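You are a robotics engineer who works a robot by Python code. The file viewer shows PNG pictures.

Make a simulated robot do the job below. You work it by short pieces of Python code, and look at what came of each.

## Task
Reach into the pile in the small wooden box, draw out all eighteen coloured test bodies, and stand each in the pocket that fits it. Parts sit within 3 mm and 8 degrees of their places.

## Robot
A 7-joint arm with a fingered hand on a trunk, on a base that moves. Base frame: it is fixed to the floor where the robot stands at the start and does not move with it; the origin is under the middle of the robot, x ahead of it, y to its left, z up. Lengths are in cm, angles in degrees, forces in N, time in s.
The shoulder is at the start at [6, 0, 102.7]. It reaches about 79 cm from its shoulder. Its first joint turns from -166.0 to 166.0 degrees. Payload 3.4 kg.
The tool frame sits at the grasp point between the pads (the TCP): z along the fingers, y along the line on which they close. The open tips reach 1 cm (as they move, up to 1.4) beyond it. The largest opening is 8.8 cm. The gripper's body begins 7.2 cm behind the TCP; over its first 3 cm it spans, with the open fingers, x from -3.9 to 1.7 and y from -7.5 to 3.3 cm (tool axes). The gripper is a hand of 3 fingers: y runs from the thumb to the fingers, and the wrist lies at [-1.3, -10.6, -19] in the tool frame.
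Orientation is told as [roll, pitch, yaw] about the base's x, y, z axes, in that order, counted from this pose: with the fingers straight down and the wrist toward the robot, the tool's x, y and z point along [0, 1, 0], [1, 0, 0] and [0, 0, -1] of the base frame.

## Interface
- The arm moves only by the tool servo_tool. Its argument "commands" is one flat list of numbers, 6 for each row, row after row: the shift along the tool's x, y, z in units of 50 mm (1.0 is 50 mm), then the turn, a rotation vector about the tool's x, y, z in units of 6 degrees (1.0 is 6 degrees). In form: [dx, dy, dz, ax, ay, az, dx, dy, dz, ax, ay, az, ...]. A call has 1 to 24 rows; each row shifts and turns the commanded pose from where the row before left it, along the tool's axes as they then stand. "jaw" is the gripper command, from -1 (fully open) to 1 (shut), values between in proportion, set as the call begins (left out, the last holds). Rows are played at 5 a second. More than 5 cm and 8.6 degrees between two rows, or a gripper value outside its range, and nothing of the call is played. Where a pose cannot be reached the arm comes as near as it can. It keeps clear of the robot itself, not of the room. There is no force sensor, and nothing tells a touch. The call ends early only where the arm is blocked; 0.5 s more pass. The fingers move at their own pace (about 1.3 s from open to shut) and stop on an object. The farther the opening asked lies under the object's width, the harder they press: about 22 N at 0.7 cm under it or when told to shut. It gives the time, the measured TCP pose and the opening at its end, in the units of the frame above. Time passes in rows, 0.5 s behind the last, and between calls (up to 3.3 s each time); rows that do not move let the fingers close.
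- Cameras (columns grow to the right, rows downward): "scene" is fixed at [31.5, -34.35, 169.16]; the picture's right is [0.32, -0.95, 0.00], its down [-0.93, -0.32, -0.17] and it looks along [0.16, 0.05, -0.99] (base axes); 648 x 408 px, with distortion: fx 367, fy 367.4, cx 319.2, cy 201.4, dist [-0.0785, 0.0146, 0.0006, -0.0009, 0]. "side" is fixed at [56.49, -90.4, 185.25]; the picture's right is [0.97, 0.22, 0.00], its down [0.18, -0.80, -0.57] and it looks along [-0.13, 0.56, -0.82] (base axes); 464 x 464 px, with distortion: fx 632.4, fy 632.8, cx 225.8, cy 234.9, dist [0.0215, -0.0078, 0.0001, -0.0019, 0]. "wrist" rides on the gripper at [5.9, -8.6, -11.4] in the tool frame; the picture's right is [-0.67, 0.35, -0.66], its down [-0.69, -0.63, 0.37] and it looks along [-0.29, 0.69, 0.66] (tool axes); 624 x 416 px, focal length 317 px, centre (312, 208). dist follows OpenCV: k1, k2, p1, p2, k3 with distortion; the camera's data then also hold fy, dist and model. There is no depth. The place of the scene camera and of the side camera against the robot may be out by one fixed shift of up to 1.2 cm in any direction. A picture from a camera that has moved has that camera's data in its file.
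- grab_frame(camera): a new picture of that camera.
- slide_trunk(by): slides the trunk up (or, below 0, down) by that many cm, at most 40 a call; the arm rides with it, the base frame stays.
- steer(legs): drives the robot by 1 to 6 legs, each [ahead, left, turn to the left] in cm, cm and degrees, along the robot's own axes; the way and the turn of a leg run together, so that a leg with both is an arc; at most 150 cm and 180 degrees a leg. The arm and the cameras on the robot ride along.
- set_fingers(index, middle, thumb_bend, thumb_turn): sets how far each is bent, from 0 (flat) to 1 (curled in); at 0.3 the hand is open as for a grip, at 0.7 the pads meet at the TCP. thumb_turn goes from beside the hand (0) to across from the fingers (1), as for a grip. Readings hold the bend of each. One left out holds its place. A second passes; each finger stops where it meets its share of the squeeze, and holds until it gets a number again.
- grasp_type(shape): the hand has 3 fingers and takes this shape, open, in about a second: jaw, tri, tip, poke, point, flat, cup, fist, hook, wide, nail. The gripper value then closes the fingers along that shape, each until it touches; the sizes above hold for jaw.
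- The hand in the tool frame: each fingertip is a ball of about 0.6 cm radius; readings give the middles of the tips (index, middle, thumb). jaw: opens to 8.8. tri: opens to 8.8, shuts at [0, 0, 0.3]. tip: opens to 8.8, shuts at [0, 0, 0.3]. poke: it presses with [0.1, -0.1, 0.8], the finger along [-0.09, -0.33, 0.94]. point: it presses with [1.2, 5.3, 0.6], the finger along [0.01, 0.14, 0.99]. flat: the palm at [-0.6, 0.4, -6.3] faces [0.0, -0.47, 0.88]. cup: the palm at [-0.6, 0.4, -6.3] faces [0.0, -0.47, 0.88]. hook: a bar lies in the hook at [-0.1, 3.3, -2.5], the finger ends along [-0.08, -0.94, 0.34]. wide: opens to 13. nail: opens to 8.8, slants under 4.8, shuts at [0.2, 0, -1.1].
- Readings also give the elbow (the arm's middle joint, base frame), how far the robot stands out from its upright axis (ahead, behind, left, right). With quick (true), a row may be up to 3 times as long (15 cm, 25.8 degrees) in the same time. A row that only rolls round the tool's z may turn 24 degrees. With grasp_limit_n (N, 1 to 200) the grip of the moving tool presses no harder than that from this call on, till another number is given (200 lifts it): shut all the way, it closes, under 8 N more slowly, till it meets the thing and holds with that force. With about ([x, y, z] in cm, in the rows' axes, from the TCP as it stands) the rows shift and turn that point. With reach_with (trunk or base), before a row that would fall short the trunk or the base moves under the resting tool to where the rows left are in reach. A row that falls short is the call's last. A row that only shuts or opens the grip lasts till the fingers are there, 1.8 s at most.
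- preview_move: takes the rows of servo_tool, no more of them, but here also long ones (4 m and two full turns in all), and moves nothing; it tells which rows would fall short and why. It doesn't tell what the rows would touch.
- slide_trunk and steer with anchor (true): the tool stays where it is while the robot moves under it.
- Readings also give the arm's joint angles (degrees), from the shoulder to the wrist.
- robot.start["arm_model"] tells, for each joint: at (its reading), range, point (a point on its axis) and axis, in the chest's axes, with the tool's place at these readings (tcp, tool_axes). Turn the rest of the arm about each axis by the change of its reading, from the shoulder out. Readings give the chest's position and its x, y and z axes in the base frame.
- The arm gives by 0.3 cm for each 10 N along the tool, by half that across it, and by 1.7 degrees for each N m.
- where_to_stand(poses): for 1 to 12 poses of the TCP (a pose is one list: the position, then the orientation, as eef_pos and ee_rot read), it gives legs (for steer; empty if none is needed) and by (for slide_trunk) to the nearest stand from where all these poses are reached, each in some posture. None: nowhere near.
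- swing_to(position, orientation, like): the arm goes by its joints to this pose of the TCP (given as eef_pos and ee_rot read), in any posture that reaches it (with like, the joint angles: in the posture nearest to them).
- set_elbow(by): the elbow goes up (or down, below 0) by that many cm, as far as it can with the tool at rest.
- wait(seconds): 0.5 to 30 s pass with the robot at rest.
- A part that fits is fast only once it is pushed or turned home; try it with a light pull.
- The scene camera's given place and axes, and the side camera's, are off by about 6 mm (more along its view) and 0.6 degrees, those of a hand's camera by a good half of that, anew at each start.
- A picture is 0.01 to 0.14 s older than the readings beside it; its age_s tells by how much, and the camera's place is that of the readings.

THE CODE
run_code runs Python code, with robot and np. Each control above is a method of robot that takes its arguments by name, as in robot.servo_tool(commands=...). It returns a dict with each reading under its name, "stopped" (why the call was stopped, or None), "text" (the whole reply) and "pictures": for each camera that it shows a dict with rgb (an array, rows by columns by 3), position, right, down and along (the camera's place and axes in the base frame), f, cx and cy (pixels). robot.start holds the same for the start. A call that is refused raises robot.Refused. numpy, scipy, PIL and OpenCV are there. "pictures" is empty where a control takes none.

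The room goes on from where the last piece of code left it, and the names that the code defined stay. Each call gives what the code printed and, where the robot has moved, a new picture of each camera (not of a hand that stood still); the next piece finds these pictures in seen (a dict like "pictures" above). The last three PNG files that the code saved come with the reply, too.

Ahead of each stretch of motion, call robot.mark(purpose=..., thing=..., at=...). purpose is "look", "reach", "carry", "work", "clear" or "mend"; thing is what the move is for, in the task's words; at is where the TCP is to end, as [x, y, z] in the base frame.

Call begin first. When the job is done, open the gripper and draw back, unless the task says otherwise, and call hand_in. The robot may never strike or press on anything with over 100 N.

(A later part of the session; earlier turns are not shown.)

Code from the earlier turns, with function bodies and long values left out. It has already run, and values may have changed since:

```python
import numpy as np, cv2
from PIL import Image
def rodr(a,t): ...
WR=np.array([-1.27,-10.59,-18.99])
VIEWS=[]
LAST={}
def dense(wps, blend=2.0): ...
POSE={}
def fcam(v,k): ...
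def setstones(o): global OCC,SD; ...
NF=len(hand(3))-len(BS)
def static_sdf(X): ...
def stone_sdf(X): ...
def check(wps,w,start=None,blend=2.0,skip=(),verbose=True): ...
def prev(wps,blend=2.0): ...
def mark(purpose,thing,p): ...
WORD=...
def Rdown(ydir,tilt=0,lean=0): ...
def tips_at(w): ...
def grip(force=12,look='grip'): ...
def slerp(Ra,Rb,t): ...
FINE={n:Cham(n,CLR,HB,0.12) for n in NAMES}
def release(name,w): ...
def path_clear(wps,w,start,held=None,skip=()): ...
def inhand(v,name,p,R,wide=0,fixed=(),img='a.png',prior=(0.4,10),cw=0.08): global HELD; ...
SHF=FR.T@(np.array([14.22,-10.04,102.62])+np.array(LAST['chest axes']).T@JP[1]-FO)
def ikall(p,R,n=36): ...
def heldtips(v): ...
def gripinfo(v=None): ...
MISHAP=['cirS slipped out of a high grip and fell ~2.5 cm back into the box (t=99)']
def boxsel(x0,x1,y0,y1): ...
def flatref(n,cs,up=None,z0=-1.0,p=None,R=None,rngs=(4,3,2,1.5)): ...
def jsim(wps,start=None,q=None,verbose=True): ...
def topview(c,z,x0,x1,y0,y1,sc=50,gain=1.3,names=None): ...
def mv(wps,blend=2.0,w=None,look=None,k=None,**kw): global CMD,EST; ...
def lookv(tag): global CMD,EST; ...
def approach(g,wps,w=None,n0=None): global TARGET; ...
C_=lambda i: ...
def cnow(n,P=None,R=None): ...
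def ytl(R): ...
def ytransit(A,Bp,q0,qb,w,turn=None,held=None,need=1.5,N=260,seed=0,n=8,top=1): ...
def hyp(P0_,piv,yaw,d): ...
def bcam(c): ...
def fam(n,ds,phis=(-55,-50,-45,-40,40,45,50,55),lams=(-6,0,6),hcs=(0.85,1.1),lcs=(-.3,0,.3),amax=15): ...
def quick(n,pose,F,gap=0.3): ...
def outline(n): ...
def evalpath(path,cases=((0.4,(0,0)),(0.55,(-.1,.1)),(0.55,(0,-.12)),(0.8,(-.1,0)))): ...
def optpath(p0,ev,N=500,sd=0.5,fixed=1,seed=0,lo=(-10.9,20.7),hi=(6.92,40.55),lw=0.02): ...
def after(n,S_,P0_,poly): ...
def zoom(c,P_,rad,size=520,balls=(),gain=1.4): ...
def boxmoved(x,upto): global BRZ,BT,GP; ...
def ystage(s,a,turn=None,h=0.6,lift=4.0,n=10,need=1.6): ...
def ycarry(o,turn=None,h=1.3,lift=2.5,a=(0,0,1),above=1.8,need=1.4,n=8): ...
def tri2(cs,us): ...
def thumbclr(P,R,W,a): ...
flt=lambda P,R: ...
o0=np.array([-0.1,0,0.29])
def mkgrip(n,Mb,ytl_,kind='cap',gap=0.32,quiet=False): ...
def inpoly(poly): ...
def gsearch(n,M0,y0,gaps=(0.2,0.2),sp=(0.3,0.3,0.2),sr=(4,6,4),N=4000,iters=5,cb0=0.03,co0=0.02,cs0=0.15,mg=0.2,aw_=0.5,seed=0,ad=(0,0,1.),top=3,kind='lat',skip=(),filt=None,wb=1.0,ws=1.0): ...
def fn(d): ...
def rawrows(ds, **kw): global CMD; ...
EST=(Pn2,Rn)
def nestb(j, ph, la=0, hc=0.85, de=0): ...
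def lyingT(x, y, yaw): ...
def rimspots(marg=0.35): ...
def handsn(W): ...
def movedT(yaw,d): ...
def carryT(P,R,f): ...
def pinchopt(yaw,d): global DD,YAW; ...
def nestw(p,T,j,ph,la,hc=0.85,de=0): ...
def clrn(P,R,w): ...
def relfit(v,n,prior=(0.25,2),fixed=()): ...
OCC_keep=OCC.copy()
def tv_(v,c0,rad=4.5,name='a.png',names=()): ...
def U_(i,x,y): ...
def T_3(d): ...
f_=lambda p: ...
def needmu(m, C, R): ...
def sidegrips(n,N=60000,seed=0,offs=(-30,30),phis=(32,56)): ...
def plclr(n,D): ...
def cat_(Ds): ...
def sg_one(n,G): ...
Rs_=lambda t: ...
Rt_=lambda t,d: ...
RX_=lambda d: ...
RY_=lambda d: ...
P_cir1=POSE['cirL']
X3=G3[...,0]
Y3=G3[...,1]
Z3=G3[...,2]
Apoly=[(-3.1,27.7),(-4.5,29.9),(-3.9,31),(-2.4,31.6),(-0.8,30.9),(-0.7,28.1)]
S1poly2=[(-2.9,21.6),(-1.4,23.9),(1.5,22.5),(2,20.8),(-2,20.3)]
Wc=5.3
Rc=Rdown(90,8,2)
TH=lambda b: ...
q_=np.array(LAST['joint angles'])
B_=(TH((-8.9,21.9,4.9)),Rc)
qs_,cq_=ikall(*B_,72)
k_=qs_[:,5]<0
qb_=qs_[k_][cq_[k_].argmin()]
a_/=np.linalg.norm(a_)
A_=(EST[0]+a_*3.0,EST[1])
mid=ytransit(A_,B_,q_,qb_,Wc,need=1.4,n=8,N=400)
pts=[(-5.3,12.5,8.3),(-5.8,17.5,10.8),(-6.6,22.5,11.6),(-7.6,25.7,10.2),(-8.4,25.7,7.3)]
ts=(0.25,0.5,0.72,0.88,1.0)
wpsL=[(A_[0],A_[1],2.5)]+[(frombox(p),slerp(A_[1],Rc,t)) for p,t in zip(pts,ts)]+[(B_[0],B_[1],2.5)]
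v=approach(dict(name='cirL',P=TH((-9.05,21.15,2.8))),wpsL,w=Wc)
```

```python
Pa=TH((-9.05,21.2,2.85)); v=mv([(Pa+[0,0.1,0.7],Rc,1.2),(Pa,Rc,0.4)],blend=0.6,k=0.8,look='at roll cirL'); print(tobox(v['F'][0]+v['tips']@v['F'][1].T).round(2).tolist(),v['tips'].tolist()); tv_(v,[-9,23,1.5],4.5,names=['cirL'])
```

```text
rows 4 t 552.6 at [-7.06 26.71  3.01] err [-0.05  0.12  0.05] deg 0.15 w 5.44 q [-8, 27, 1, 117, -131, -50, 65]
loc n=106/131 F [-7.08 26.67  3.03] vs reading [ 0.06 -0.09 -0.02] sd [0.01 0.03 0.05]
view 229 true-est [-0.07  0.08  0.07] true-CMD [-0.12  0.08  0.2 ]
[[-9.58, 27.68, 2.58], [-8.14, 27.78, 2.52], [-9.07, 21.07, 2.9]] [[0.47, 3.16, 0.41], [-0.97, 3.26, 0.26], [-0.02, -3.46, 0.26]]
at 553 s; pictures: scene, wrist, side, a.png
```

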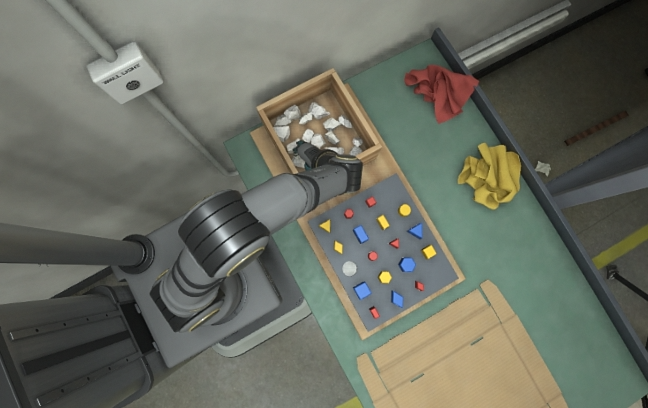

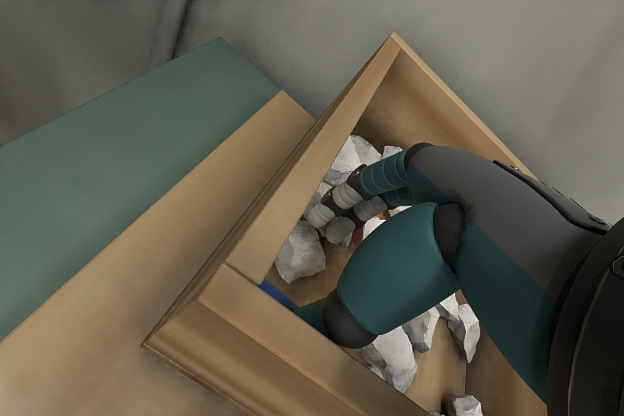

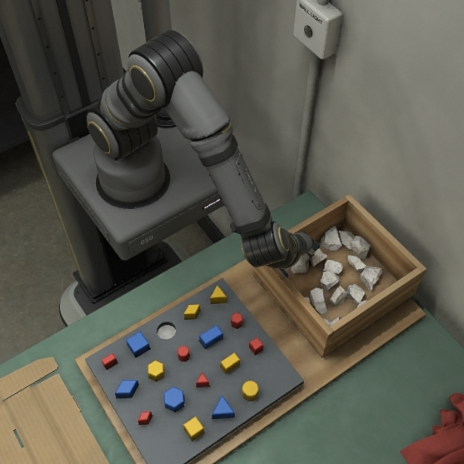

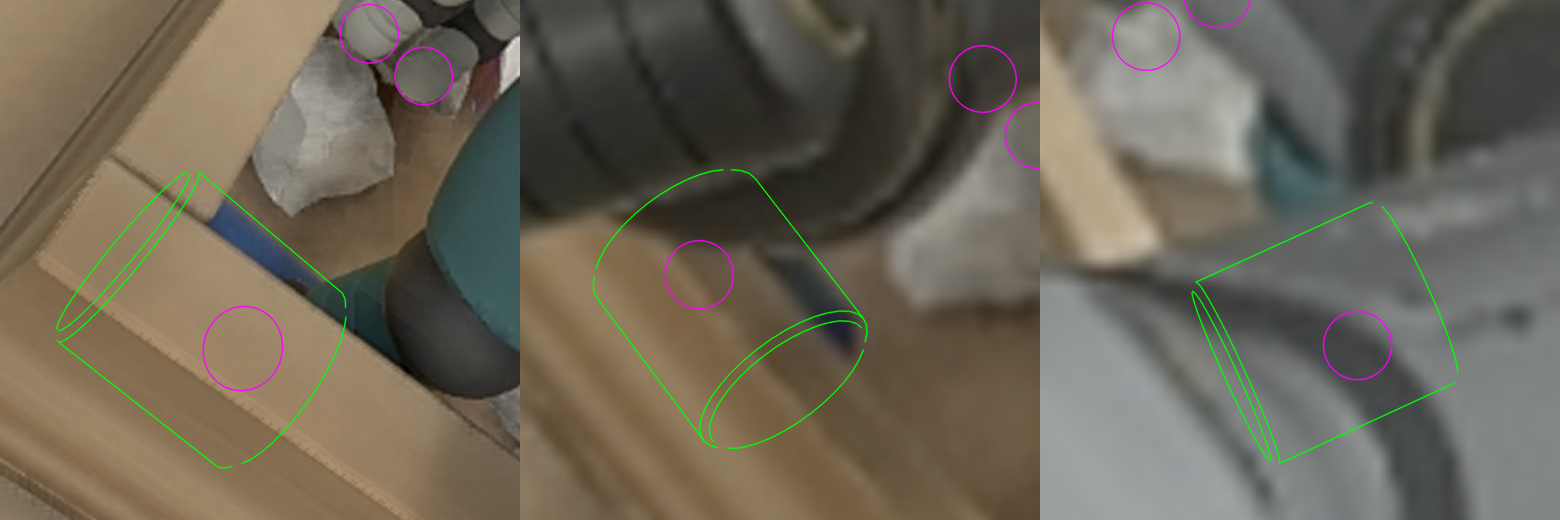

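```python
mark('work',WORD['cirL'],EST[0]+[0,2.6,0.2]); r=rawrows([[0,0.55,-0.04],[0,0.7,0.07],[0,0.7,0.1],[0,0.65,0.06]]); v=lookv('rolled cirL'); print(tobox(v['F'][0]+v['tips']@v['F'][1].T).round(2).tolist())
POSE['cirL']=hyp(P_cir1,(-9.2,22),0,(0.08,1.3)); tv_(v,[-9,23.5,1.5],4.5,names=['cirL'])
```

```text
t 554.1 None [-6.95 29.38  3.1 ] [[0.47, 3.16, 0.41], [-0.97, 3.26, 0.26], [0.04, -3.23, 0.19]]
loc n=79/102 F [-7.02 29.2   3.03] vs reading [ 0.03 -0.08 -0.08] sd [0.01 0.03 0.04]
view 230 true-est [ 0.06  2.53 -0.  ] true-CMD [-0.06  0.01  0.01]
[[-9.51, 30.21, 2.58], [-8.07, 30.31, 2.52], [-9.04, 23.83, 2.97]]
at 554 s; pictures: scene, wrist, side, a.png
```

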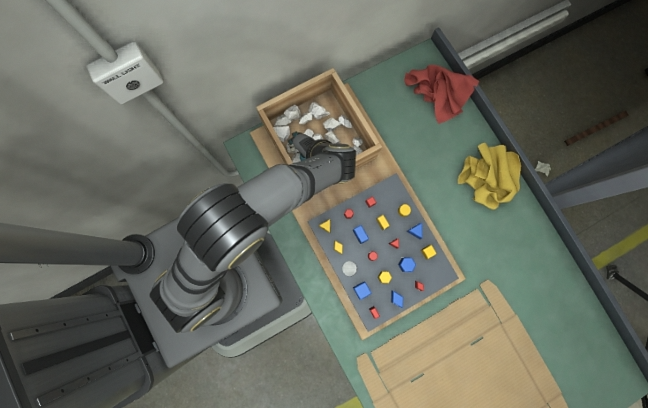

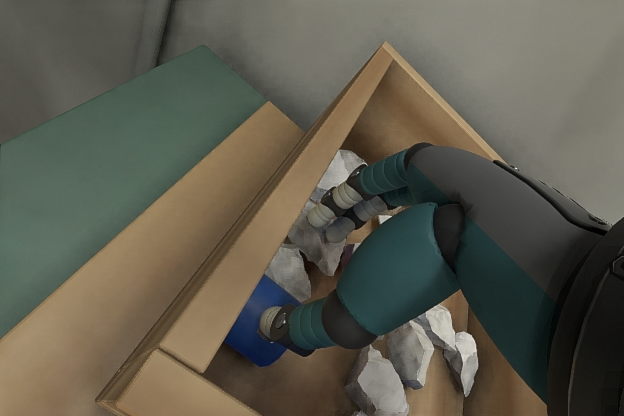

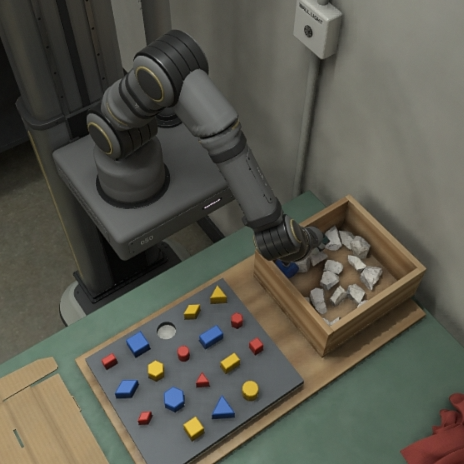

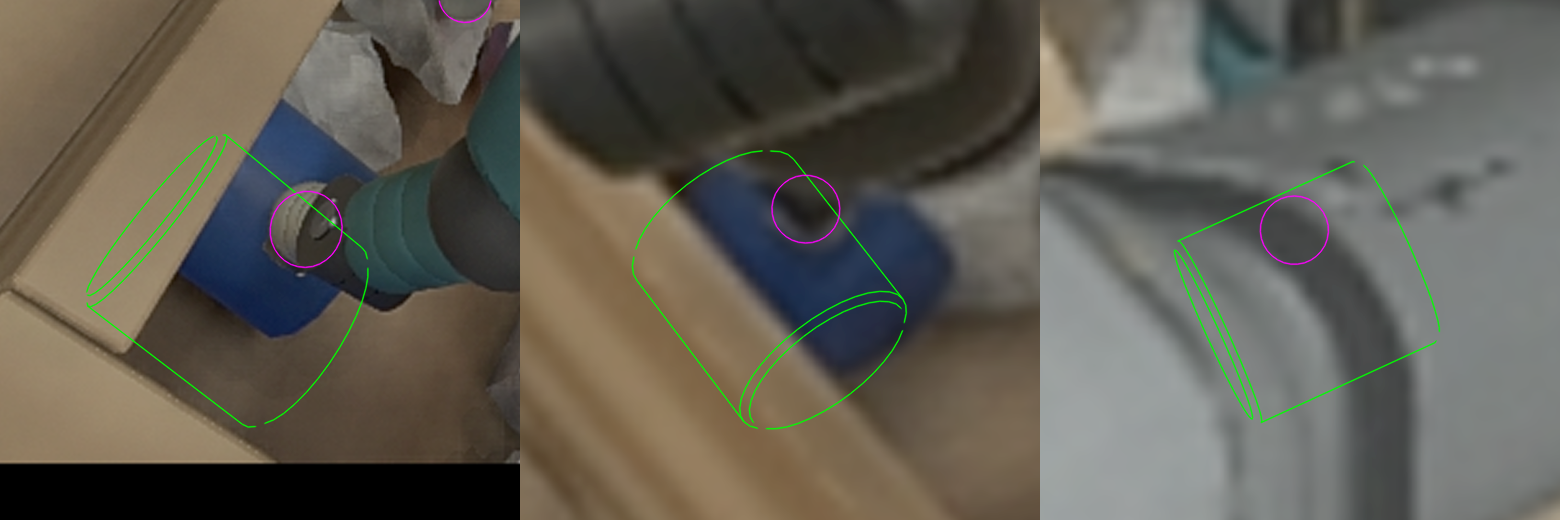

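```python
POSE['cirL']=hyp(P_cir1,(-9.2,22),0,(0.1,2.6)); flatref('cirL',[v['cam'],fcam(v,'side')],rngs=(8,6,4,3,2,1.5)); c0_=tobox(POSE['cirL'][0]); print(c0_); tv_(v,[-9,25,1.0],4.5,names=['cirL'])
ims=[topview(bcam(C_(i)),z,-11.5,-5,23.5,30.5,70,1.3) for i,z in ((228,0.3),(229,0.3),(230,0.3))]
Image.fromarray(np.hstack(ims)).save('b.png')
```

```text
cirL [-7.44 26.76  0.73] moved [-0.31  0.02  0.  ] axis [ 1.   -0.04 -0.  ] [(33, 122), (44, 126)]
[-9.42 24.63  0.73]
at 554 s; pictures: a.png, b.png
```

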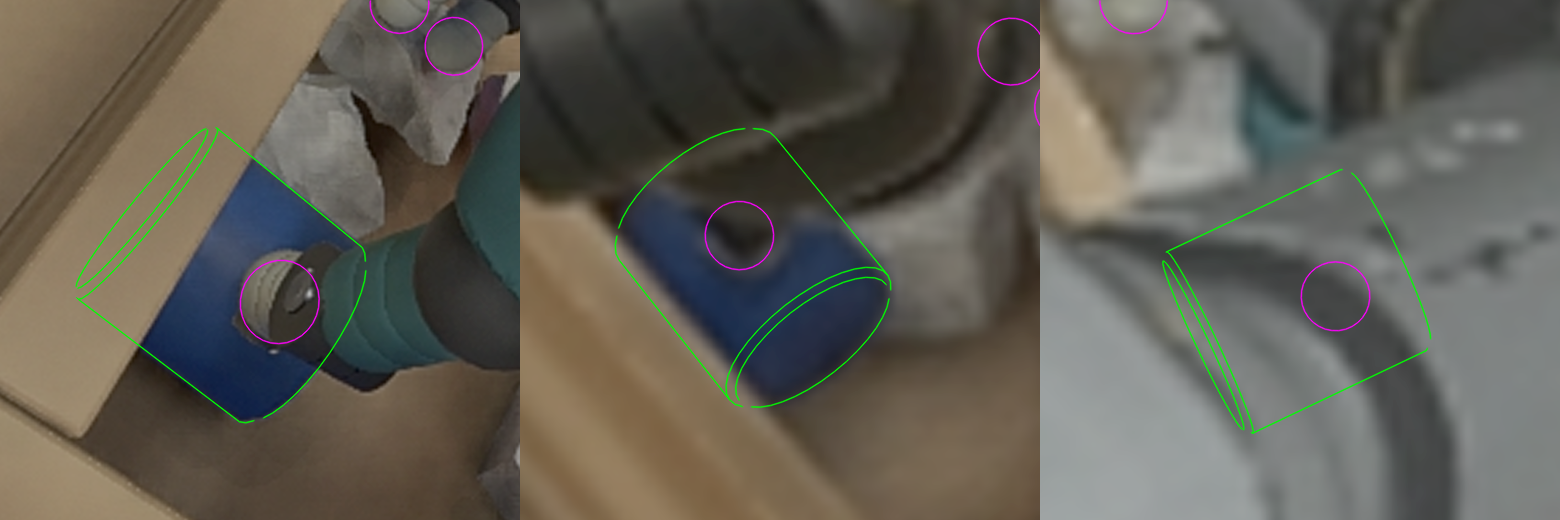

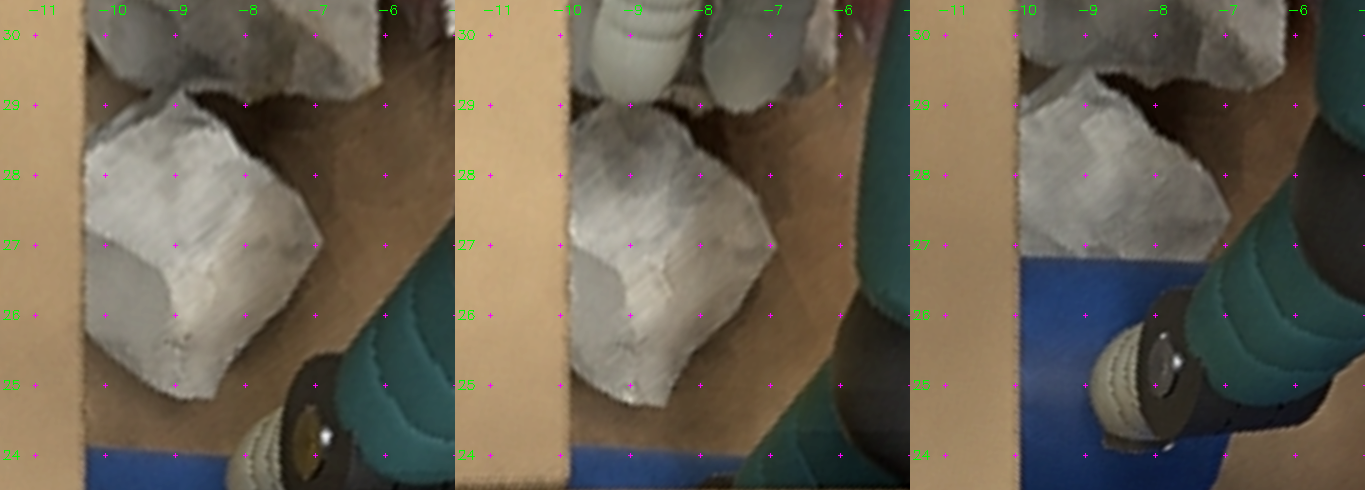

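```python
Rk=Rdown(89,8,-1.5); Pk=frombox([-9.1,24.66,1.07])-Rk@o0; others=['cirL']; print(clrn(Pk,Rk,Wc),tobox(Pk+tips_at(Wc)@Rk.T).round(2).tolist()); cnow('cirL',Pk,Rk)
wps=[(EST[0]+[0,-1.2,0.1],Rc,1.0),(Pk+[0,0.1,1.1],slerp(Rc,Rk,0.7),1.2),(Pk,Rk,0.5)]; others=[]; check(wps,Wc,blend=0.8); jsim(wps)
mark('reach',WORD['cirL'],Pk); v=mv(wps,blend=0.8,k=0.6,look='at cirL'); print(tobox(v['F'][0]+v['tips']@v['F'][1].T).round(2).tolist(),v['tips'].tolist())
flatref('cirL',[v['cam'],fcam(v,'side')],rngs=(5,4,3,2,1.5)); print(tobox(POSE['cirL'][0])); cnow('cirL'); tv_(v,[-9,25,1.0],4.5,names=['cirL'])
```

```text
near 0.37@21 far 1.66@39 bodies 3.80@71 [[-9.62, 27.86, 1.24], [-8.22, 27.95, 1.06], [-9.3, 21.41, 1.06]]
w 3.34 ang [11.  6.  9.] contacts [[-7.68, 29.03, 1.21], [-6.28, 29.0, 1.04], [-7.3, 24.46, 1.02]]
{'static': '0.37@24/25 s21', 'bodies': '0.07@0/25 s2', 'stones': '0.18@24/25 s1'}
jsim step 4 travel [8, 3, 4, 3, 5, 1, 10] end [-4, 30, 4, 118, -125, -48, 58] margin 29 |q6|min 48 arm clr 2.0 elbow [-23.  12.  44.]
rows 5 t 555.8 at [-7.15 26.93  1.51] err [0.03 0.14 0.14] deg 0.84 w 5.3 q [-2, 30, 5, 118, -125, -48, 58]
loc n=102/131 F [-7.24 26.94  1.58] vs reading [ 0.01  0.01 -0.02] sd [0.02 0.04 0.04]
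view 231 true-est [-0.09  0.01  0.07] true-CMD [-0.09  0.16  0.22]
[[-9.65, 27.99, 1.36], [-8.26, 28.05, 1.28], [-9.34, 21.5, 1.3]] [[0.47, 3.16, 0.41], [-0.91, 3.25, 0.31], [0.01, -3.32, 0.16]]
cirL [-7.46 26.27  0.73] moved [-0.02 -0.49 -0.  ] axis [ 1.   -0.01  0.  ] [(12, 124), (16, 126)]
[-9.45 24.14  0.73]
w 3.27 ang [15. 11. 14.] contacts [[-7.75, 28.47, 1.42], [-6.34, 28.5, 1.25], [-7.38, 24.01, 1.18]]
at 556 s; pictures: scene, wrist, side, a.png
```

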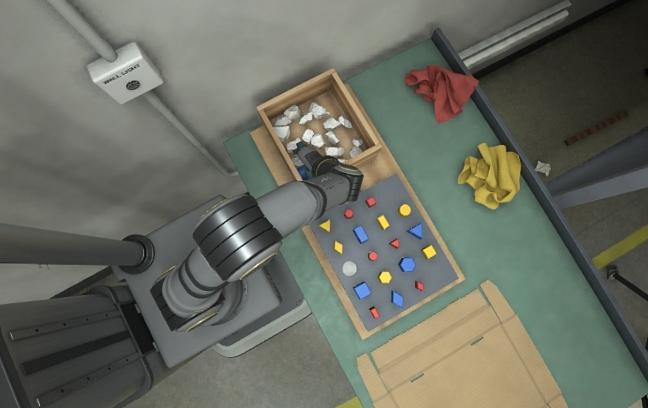

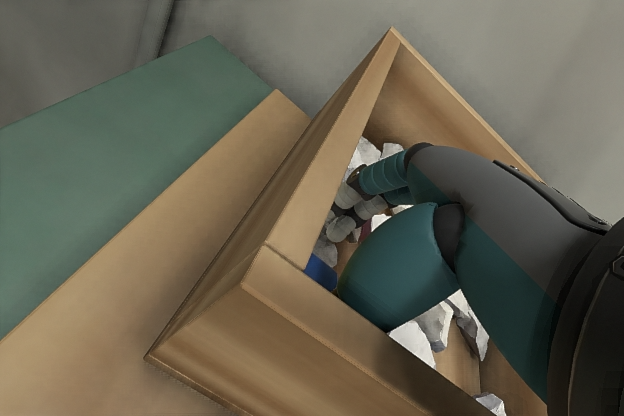

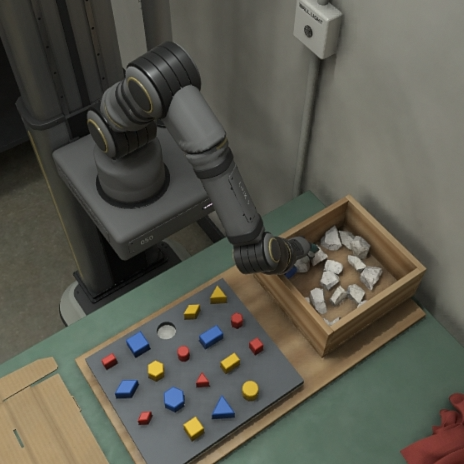

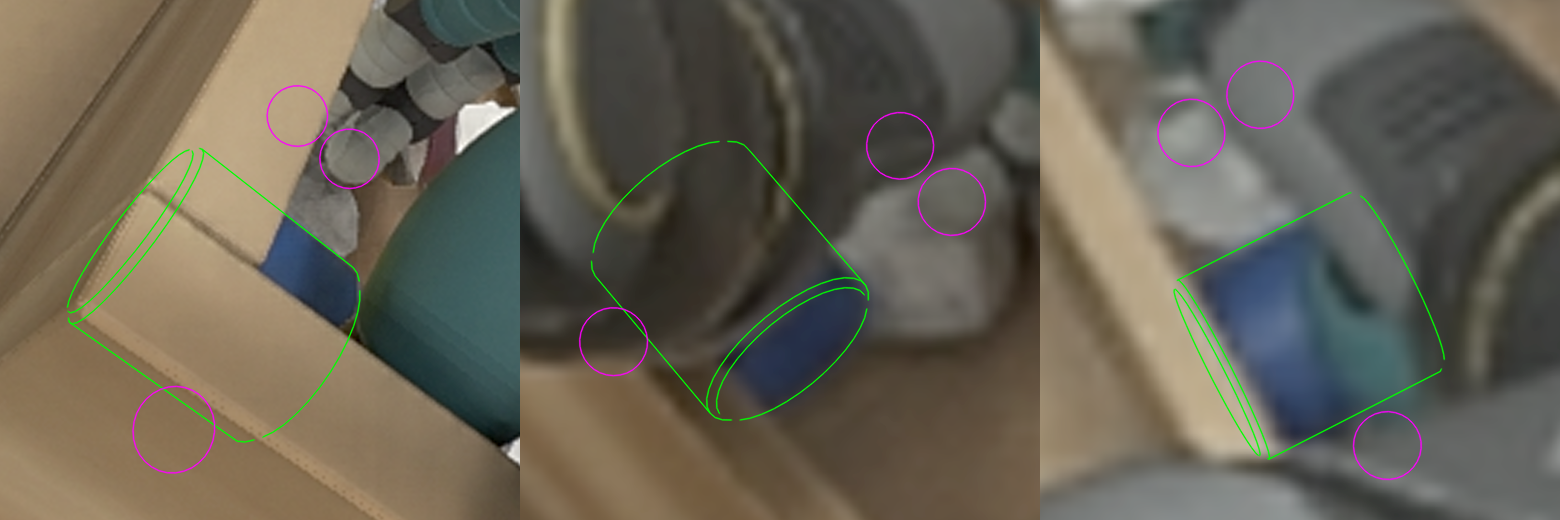

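```python
r=rawrows([[0.08,-0.1,-0.22]]); v=grip(7); print(tobox(v['F'][0]+v['tips']@v['F'][1].T).round(2).tolist())
Tm_=heldtips(v); yc_=tobox(v['F'][0]+v['F'][1]@((Tm_[:2].mean(0)+Tm_[2])/2))[1]; print(yc_)
POSE['cirL']=(frombox([-9.43,yc_,0.73]),POSE['cirL'][1]); flatref('cirL',[v['cam'],fcam(v,'side'),fcam(v,'scene')],rngs=(3,2,1.5)); print(tobox(POSE['cirL'][0])); cnow('cirL'); tv_(v,[-9,25,1.0],4.5,names=['cirL'])
```

```text
t 556.3 None [-7.08 27.15  1.58] [[0.47, 3.16, 0.41], [-0.88, 3.22, 0.32], [0.0, -3.3, 0.26]]
grip t 558.2 w 3.71 [[0.45, 1.62, 0.31], [-0.88, 3.28, 0.19], [0.0, -2.65, 0.32]] [0.61, 0.46, 0.53, 1.0]
loc n=99/131 F [-7.17 26.82  1.58] vs reading [-0.04 -0.07  0.09] sd [0.02 0.05 0.04]
view 232 true-est [ 0.06 -0.12 -0.  ] true-CMD [-0.1   0.14  0.43]
[[-9.6, 26.32, 1.41], [-8.23, 27.95, 1.42], [-9.26, 22.05, 1.14]]
24.767473154178504
cirL [-7.57 26.56  0.72] moved [-0.12 -0.34 -0.01] axis [1.   0.04 0.  ] [(11, 124), (19, 126), (27, 124)]
[-9.55 24.43  0.72]
w 3.29 ang [16. 12. 14.] contacts [[-7.68, 28.75, 1.45], [-6.28, 28.85, 1.28], [-7.3, 24.31, 1.17]]
at 558 s; pictures: scene, wrist, side, a.png
```

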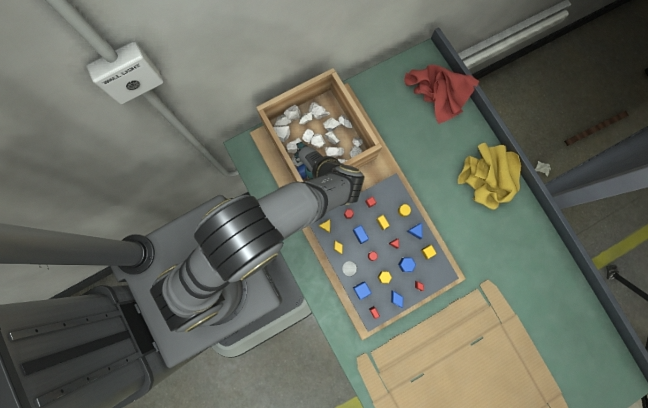

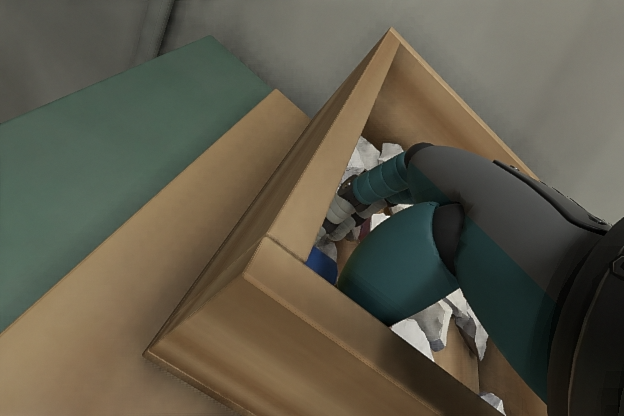

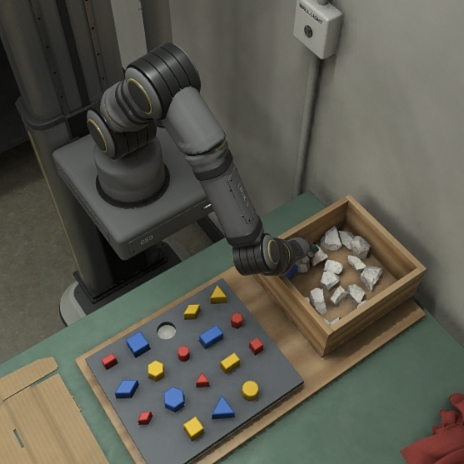

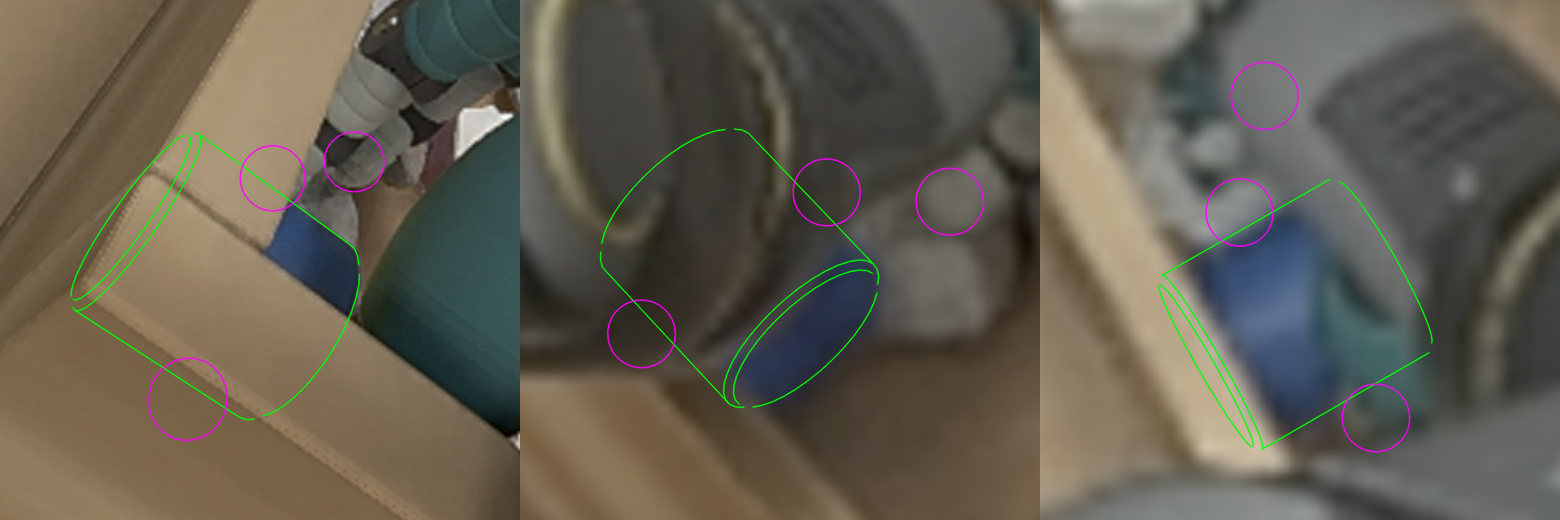

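```python
MISHAP.append('middle fingertip pressed on the low stone (about 12 N) at the first pinch on cirL')
mark('carry',WORD['cirL'],EST[0]+[0.3,0,0.9]); r=rawrows([[0,0.1,0.5],[0.1,0,0.35],[0.2,0,0.45]]); print(r['width']); v=lookv('lift cirL'); print(v['tips'].tolist(),v['width'],tobox(v['F'][0]+v['tips']@v['F'][1].T).round(2).tolist())
p_,R_=POSE['cirL']; pf_,Rf_=VIEWS[232]['F']; HELD=('cirL',Rf_.T@(p_+[0.1,0.05,0]-pf_),Rf_.T@R_); inhand(v,*HELD,wide=0,cw=0.15,prior=(0.3,6),fixed=('side','scene')); gripinfo(v)
```

```text
t 559.5 None [-6.73 26.92  2.39] [[0.59, 1.48, 0.41], [-0.91, 2.91, 0.27], [-0.15, -2.68, 0.26]]
3.56
loc n=122/132 F [-6.84 26.82  2.42] vs reading [-0.04 -0.05  0.06] sd [0.02 0.04 0.04]
view 233 true-est [0.33 0.   0.84] true-CMD [-0.07  0.04 -0.03]
[[0.59, 1.48, 0.41], [-0.91, 2.91, 0.27], [-0.15, -2.68, 0.26]] 3.56 [[-9.42, 26.19, 2.14], [-7.87, 27.58, 2.12], [-8.78, 22.01, 2.07]]
inhand [ 0.11 -0.31  1.06] shift [-0.06 -0.06  0.19] rot [ 1.69  8.5  -8.48] [(26, 124), (23, 126), (40, 124)] gaps [0.01 0.99 0.15]
tips in body [[0.18, -2.3, 0.05], [-0.03, -3.3, 1.7], [1.4, 2.02, -0.39]] axis in tool [-0.98  0.21  0.02] tips [[0.59, 1.48, 0.41], [-0.91, 2.91, 0.27], [-0.15, -2.68, 0.26]]
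at 559 s; pictures: scene, wrist, side, a.png
```

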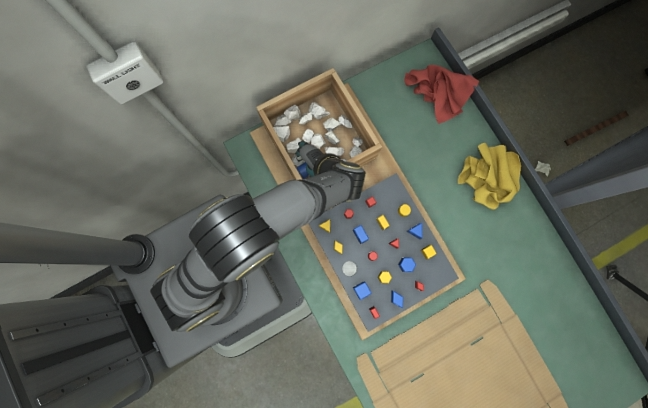

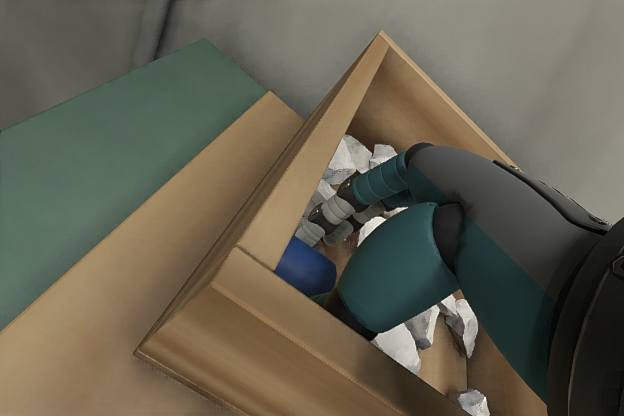

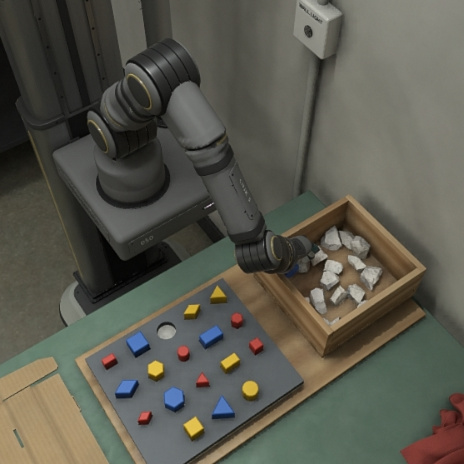

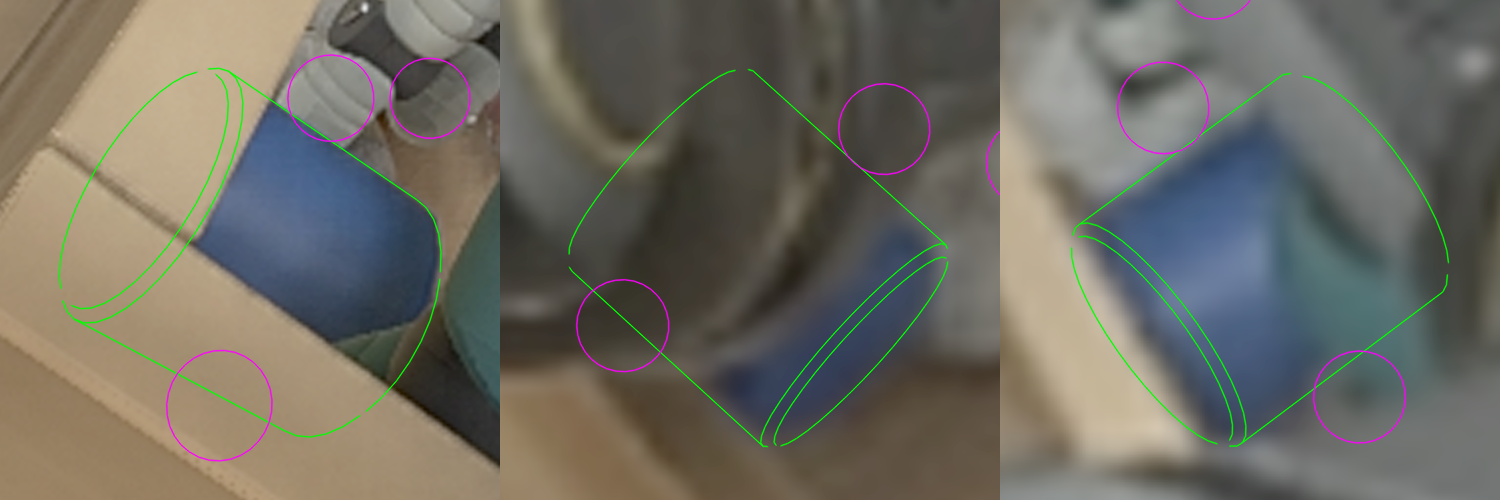

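```python
print(LAST['time'],LAST['width'])
G3poly=[(-11.2,28.2),(-9,29.6),(-6.8,27.6),(-8.4,25.45),(-9.1,25.55),(-10.7,27.2)]; top3=np.minimum(np.minimum(0.55,-0.8+1.1*(Y3-25.5)),0.55-0.3*np.clip(X3+8.2,0,9))
O_=OCC_keep&~boxsel(-11.6,-2.55,20,29.0)&~(boxsel(-4,2.2,20,24.3)&(Y3<24.3-0.45*(X3+2.5)))
O_=O_|(inpoly(G3poly)&(Z3<top3))|(inpoly(Apoly)&(Z3<1.2))|(inpoly(S1poly2)&(Z3<0.45))|(boxsel(0.3,5,35,39.5)&(Z3<2.0))|(inpoly([(-6.3,28.8),(-6.3,29.5),(-8,29.5)])&(Z3<1.1)); setstones(O_)
kp_=POSE['cirL']
for xx,yy,yaw in ((-5.3,24.7,15),(-4.8,24.9,12),(-4.8,24.9,20),(-4.8,25.4,12),(-4.8,25.4,20),(-5.2,24.7,26),(-4.5,25.4,15)):
    POSE['cirL']=hyp(P_cir1,tobox(P_cir1[0])[:2],yaw+3.4,(xx+9.21,yy-22.0)); c0_=tobox(POSE['cirL'][0]); V_=FINE['cirL'].V@POSE['cirL'][1].T+POSE['cirL'][0]
    print(xx,yy,yaw,'body clr %.2f'%stone_sdf(V_).min(),end=' ')
    try: gs_=gsearchn('cirL',c0_+[0.7*np.cos(np.radians(yaw)),0.7*np.sin(np.radians(yaw)),0.0],[90+yaw,40,8],sr=(3,0.01,4),top=1,N=2500,iters=5,ad=(0.2,0.1,1),gaps=(0.25,0.25),cs0=0.3,co0=0.1)
    except Exception as e: print(e)
    h_=gs_[0]; Hs=handsn(np.array([h_['W']]))[0]; st=static_sdf(h_['P']+Hs[:,:3]@h_['R'].T)-Hs[:,3]; print('    ',[(int(j),round(float(st[j]),2)) for j in np.argsort(st)[:4]],'reach %.1f'%np.linalg.norm(h_['P']+h_['R']@WR-SHF))
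POSE['cirL']=kp_
```

```text
559.5 3.56
-5.3 24.7 15 body clr 0.61 s-17.5 ytl [105.  40.   7.] w3.34 ang [15.  9.  8.] 19 clr [0.31 7.62 0.1  0.19] tips [[-7.05, 26.82, 1.06], [-6.03, 27.19, 0.16], [-5.02, 22.2, 1.25]] [-10, 63, 5, 64, 25, 92, -88]
     [(29, 0.54), (1, 0.58), (62, 0.61), (49, 0.62)] reach 52.2
-4.8 24.9 12 body clr 0.33 s-19.6 ytl [105.  40.   7.] w3.34 ang [16. 10. 11.] 21 clr [0.31 7.62 0.1  0.18] tips [[-6.97, 26.97, 1.11], [-5.94, 27.33, 0.21], [-4.96, 22.33, 1.29]] [-10, 63, 5, 64, 25, 92, -88]
     [(29, 0.59), (62, 0.61), (1, 0.63), (49, 0.71)] reach 52.3
-4.8 24.9 20 body clr 0.17 s-18.0 ytl [107.  40.   8.] w3.32 ang [16.  7.  8.] 20 clr [0.3  7.62 0.11 0.2 ] tips [[-7.03, 26.79, 1.08], [-6.02, 27.18, 0.17], [-4.81, 22.26, 1.32]] [-11, 64, 4, 62, 24, 94, -89]
     [(29, 0.55), (1, 0.6), (62, 0.6), (51, 0.72)] reach 52.6
-4.8 25.4 12 body clr 0.23 s-22.1 ytl [105.  40.   6.] w3.29 ang [20.  7. 13.] 24 clr [0.33 7.62 0.13 0.2 ] tips [[-6.96, 27.47, 1.3], [-5.93, 27.83, 0.4], [-5.04, 22.84, 1.37]] [-10, 63, 5, 64, 27, 92, -88]
     [(62, 0.63), (63, 0.76), (51, 0.77), (29, 0.79)] reach 52.3
-4.8 25.4 20 body clr 0.17 s-19.9 ytl [108.  40.   8.] w3.31 ang [17.  6.  9.] 21 clr [0.3  7.62 0.09 0.2 ] tips [[-7.03, 27.28, 1.14], [-6.02, 27.69, 0.24], [-4.78, 22.78, 1.36]] [-12, 65, 4, 61, 25, 94, -89]
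     [(62, 0.6), (29, 0.62), (1, 0.67), (51, 0.72)] reach 52.8
-5.2 24.7 26 body clr 0.46 s-18.9 ytl [112.  40.   9.] w3.32 ang [17.  6.  9.] 21 clr [0.31 7.62 0.1  0.2 ] tips [[-6.98, 26.66, 1.06], [-6.01, 27.14, 0.16], [-4.31, 22.4, 1.39]] [-14, 66, 2, 58, 22, 97, -91]
     [(29, 0.52), (1, 0.58), (62, 0.61), (51, 0.64)] reach 53.5
-4.5 25.4 15 body clr 0.00 s-23.0 ytl [112.  40.   9.] w3.37 ang [18. 13. 17.] 26 clr [0.3  7.62 0.1  0.17] tips [[-6.87, 27.28, 1.15], [-5.9, 27.76, 0.25], [-4.17, 22.98, 1.48]] [-15, 67, 2, 56, 23, 98, -90]
     [(51, 0.6), (50, 0.6), (29, 0.61), (1, 0.66)] reach 53.8
at 559 s; pictures: none, as the robot has not moved
```

```python
EST=(v['F'][0],EST[1]); pb_=EST[0]+EST[1]@HELD[1]; print(tobox(pb_),(EST[1]@HELD[2])[:,2])
Rn_=rodr([0,0,1],np.radians(4))@EST[1]; Pn2=frombox([-5.3,24.65,0.76])-Rn_@HELD[1]
wps=[(EST[0]+[1.6,0.05,0],slerp(EST[1],Rn_,0.4),1.2),(Pn2+[-0.2,0,0.45],Rn_,1.2),(Pn2,Rn_,0.35)]; check(wps,3.4,blend=0.6); jsim(wps)
mark('carry',WORD['cirL'],Pn2); v=mv(wps,blend=0.6,k=0.5,look='cirL shifted'); print(v['tips'].tolist())
POSE['cirL']=hyp(P_cir1,tobox(P_cir1[0])[:2],18,(3.9,2.65)); flatref('cirL',[v['cam'],fcam(v,'side'),fcam(v,'scene')],rngs=(8,6,4,3,2,1.5)); print(tobox(POSE['cirL'][0])); tv_(v,[-5.3,24.7,1.0],4.5,names=['cirL'])
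```

```text
[-9.09 24.42  1.38] [ 0.97  0.19 -0.15]
{'static': '0.44@0/25 s21', 'bodies': '3.80@0/25 s68', 'stones': '0.60@24/25 s1', 'held': [0.4, 0.4, 0.3, 0.0, -0.2]}
jsim step 3 travel [2, 7, 2, 12, 4, 5, 3] end [-5, 36, 2, 106, -131, -54, 62] margin 30 |q6|min 49 arm clr 2.0 elbow [-20.  13.  42.]
rows 5 t 561.0 at [-2.97 27.12  1.81] err [0.1  0.03 0.  ] deg 0.27 w 3.57 q [-4, 36, 3, 105, -131, -54, 63]
loc n=110/146 F [-3.02 27.1   1.82] vs reading [0.   0.   0.03] sd [0.01 0.03 0.03]
view 234 true-est [0.06 0.01 0.01] true-CMD [0.03 0.03 0.  ]
[[0.52, 1.51, 0.47], [-0.91, 2.91, 0.27], [-0.04, -2.71, 0.25]]
cirL [-3.27 26.91  0.73] moved [0.07 0.11 0.  ] axis [0.99 0.12 0.  ] [(43, 122), (0, 126), (48, 126)]
[-5.25 24.76  0.73]
at 561 s; pictures: scene, wrist, side, a.png
```

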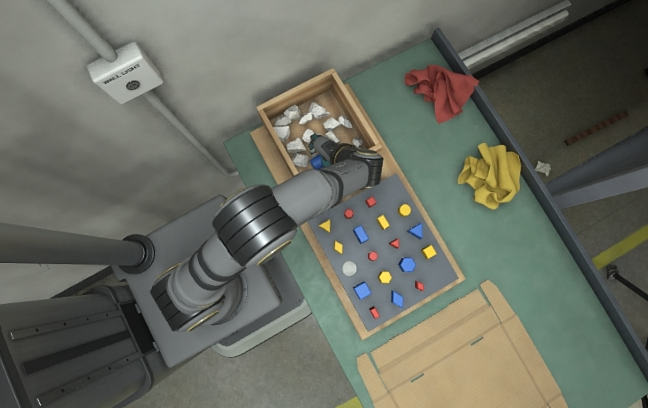

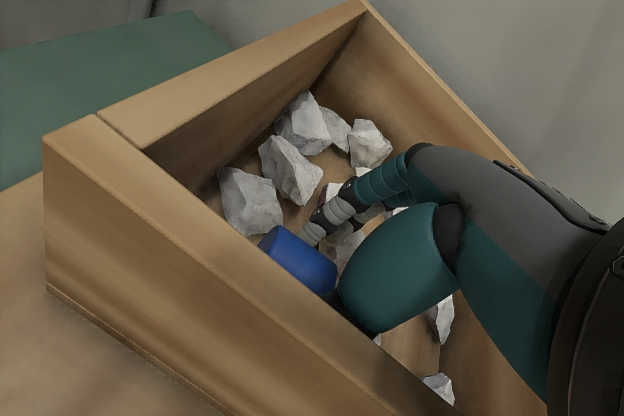

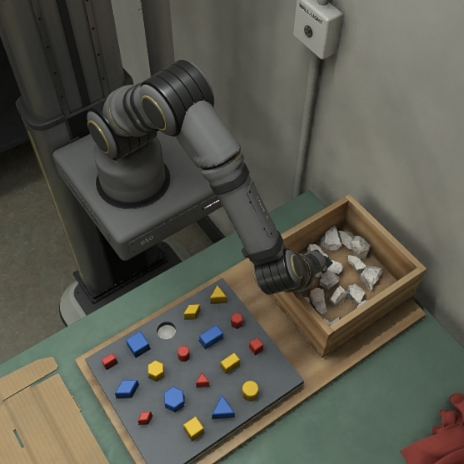

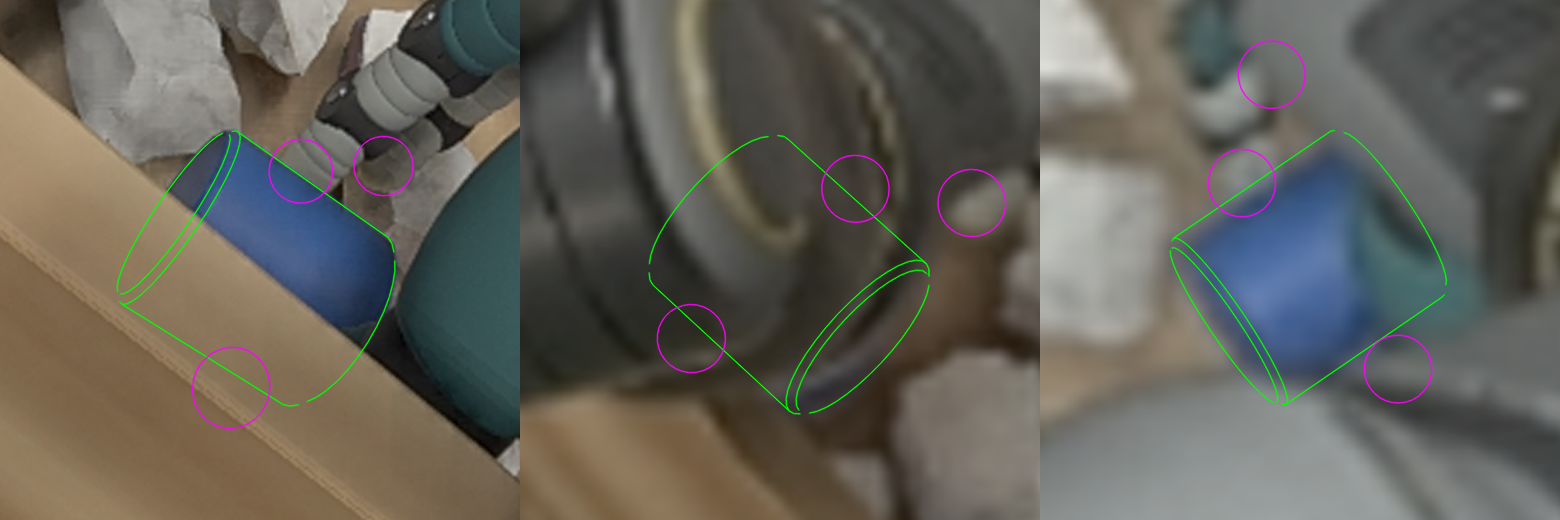

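```python
P_cir2=POSE['cirL']
ims=[topview(bcam(c),0.6,-9,1,21.5,31.5,55,g_) for c,g_ in ((fcam(VIEWS[227],'scene'),0.9),(C_(228),1.3),(C_(214),1.3))]; Image.fromarray(np.hstack(ims)).save('b.png')
def axfilt(P,R):
    p,Rb=POSE['cirL']; ax=Rb[:,2]*np.sign(Rb[0,2]); a=(P+R@np.array([0.51,2.3,0.29])-p)@ax; return (a>0.12)&(a<0.35)
for xx,yy,yaw in ((-5.25,24.76,7),(-5.25,24.5,15),(-6.0,24.5,8),(-6.0,24.5,15),(-6.0,24.0,15),(-6.5,24.2,15),(-6.0,24.0,22)):
    POSE['cirL']=hyp(P_cir1,tobox(P_cir1[0])[:2],yaw+3.4,(xx+9.21,yy-22.0)); c0_=tobox(POSE['cirL'][0]); V_=FINE['cirL'].V@POSE['cirL'][1].T+POSE['cirL'][0]
    print(xx,yy,yaw,'body clr %.2f'%stone_sdf(V_).min(),end=' ')
    try: gs_=gsearchn('cirL',c0_+[0.7*np.cos(np.radians(yaw)),0.7*np.sin(np.radians(yaw)),0.0],[90+yaw,40,8],sr=(3,0.01,4),top=1,N=4000,iters=5,ad=(0.2,0.1,1),gaps=(0.25,0.25),cs0=0.2,co0=0.05,filt=axfilt)
    except Exception as e: print(e); continue
    h_=gs_[0]; Hs=handsn(np.array([h_['W']]))[0]; X_=h_['P']+Hs[:,:3]@h_['R'].T; st=static_sdf(X_)-Hs[:,3]; so=stone_sdf(X_[:NF+3])-Hs[:NF+3,3]; print('    ',[(int(j),round(float(st[j]),2)) for j in np.argsort(st)[:3]],[(int(j),round(float(so[j]),2)) for j in np.argsort(so)[:3]],'reach %.1f'%np.linalg.norm(h_['P']+h_['R']@WR-SHF))
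POSE['cirL']=P_cir2
```

```text
-5.25 24.76 7 body clr 0.51 s-44.5 ytl [99. 40.  5.] w2.84 ang [38. 14. 29.] 43 clr [0.2  7.62 0.02 0.14] tips [[-5.4, 27.08, 1.98], [-4.33, 27.33, 1.09], [-4.05, 22.7, 1.98]] [-13, 63, -5, 63, 37, 94, -89]
     [(49, 0.5), (50, 0.54), (51, 0.59)] [(11, 0.02), (14, 0.39), (1, 0.61)] reach 52.5
-5.25 24.5 15 body clr 0.80 s-37.0 ytl [102.  40.   6.] w3.02 ang [32.  8. 23.] 37 clr [0.2  7.62 0.05 0.16] tips [[-5.76, 26.9, 1.76], [-4.71, 27.19, 0.86], [-4.16, 22.43, 1.83]] [-14, 64, -6, 62, 36, 95, -90]
     [(49, 0.5), (51, 0.51), (50, 0.51)] [(11, 0.05), (14, 0.16), (13, 0.5)] reach 52.6
-6.0 24.5 8 body clr 0.30 s-29.7 ytl [103.  40.   7.] w3.20 ang [27. 10. 20.] 31 clr [0.21 7.62 0.05 0.2 ] tips [[-6.22, 26.92, 1.52], [-5.18, 27.24, 0.62], [-4.44, 22.32, 1.64]] [-9, 64, 5, 63, 26, 93, -87]
     [(51, 0.51), (49, 0.52), (50, 0.63)] [(14, 0.05), (11, 0.27), (13, 0.28)] reach 52.5
-6.0 24.5 15 body clr 0.43 s-22.2 ytl [104.  40.   7.] w3.28 ang [20.  5. 12.] 24 clr [0.2  7.62 0.05 0.21] tips [[-6.54, 26.95, 1.25], [-5.5, 27.3, 0.35], [-4.62, 22.33, 1.42]] [-9, 64, 5, 63, 26, 93, -87]
     [(51, 0.5), (62, 0.57), (49, 0.62)] [(13, 0.05), (14, 0.05), (3, 0.36)] reach 52.5
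-6.0 24.0 15 body clr 0.82 s-20.7 ytl [104.  40.   9.] w3.31 ang [18.  7. 11.] 22 clr [0.2  7.62 0.05 0.2 ] tips [[-6.54, 26.45, 1.14], [-5.51, 26.8, 0.24], [-4.51, 21.86, 1.42]] [-10, 64, 5, 62, 24, 93, -87]
     [(51, 0.5), (49, 0.59), (29, 0.61)] [(13, 0.05), (12, 0.23), (14, 0.25)] reach 52.6
-6.5 24.2 15 body clr 0.57 s-16.3 ytl [105.  40.   8.] w3.35 ang [14. 10.  7.] 18 clr [0.21 7.62 0.05 0.18] tips [[-6.93, 26.67, 0.99], [-5.9, 27.03, 0.09], [-4.88, 22.04, 1.2]] [-10, 64, 5, 64, 25, 92, -88]
     [(29, 0.47), (62, 0.51), (49, 0.51)] [(28, 0.05), (13, 0.1), (12, 0.16)] reach 52.3
-6.0 24.0 22 body clr 1.00 s-14.5 ytl [106.  40.   9.] w3.35 ang [12. 10.  4.] 16 clr [0.21 7.62 0.06 0.19] tips [[-6.83, 26.41, 0.9], [-5.81, 26.79, -0.0], [-4.59, 21.87, 1.24]] [-11, 64, 4, 62, 23, 94, -88]
     [(29, 0.37), (1, 0.42), (62, 0.51)] [(12, 0.06), (28, 0.07), (13, 0.09)] reach 52.7
at 561 s; pictures: b.png
```

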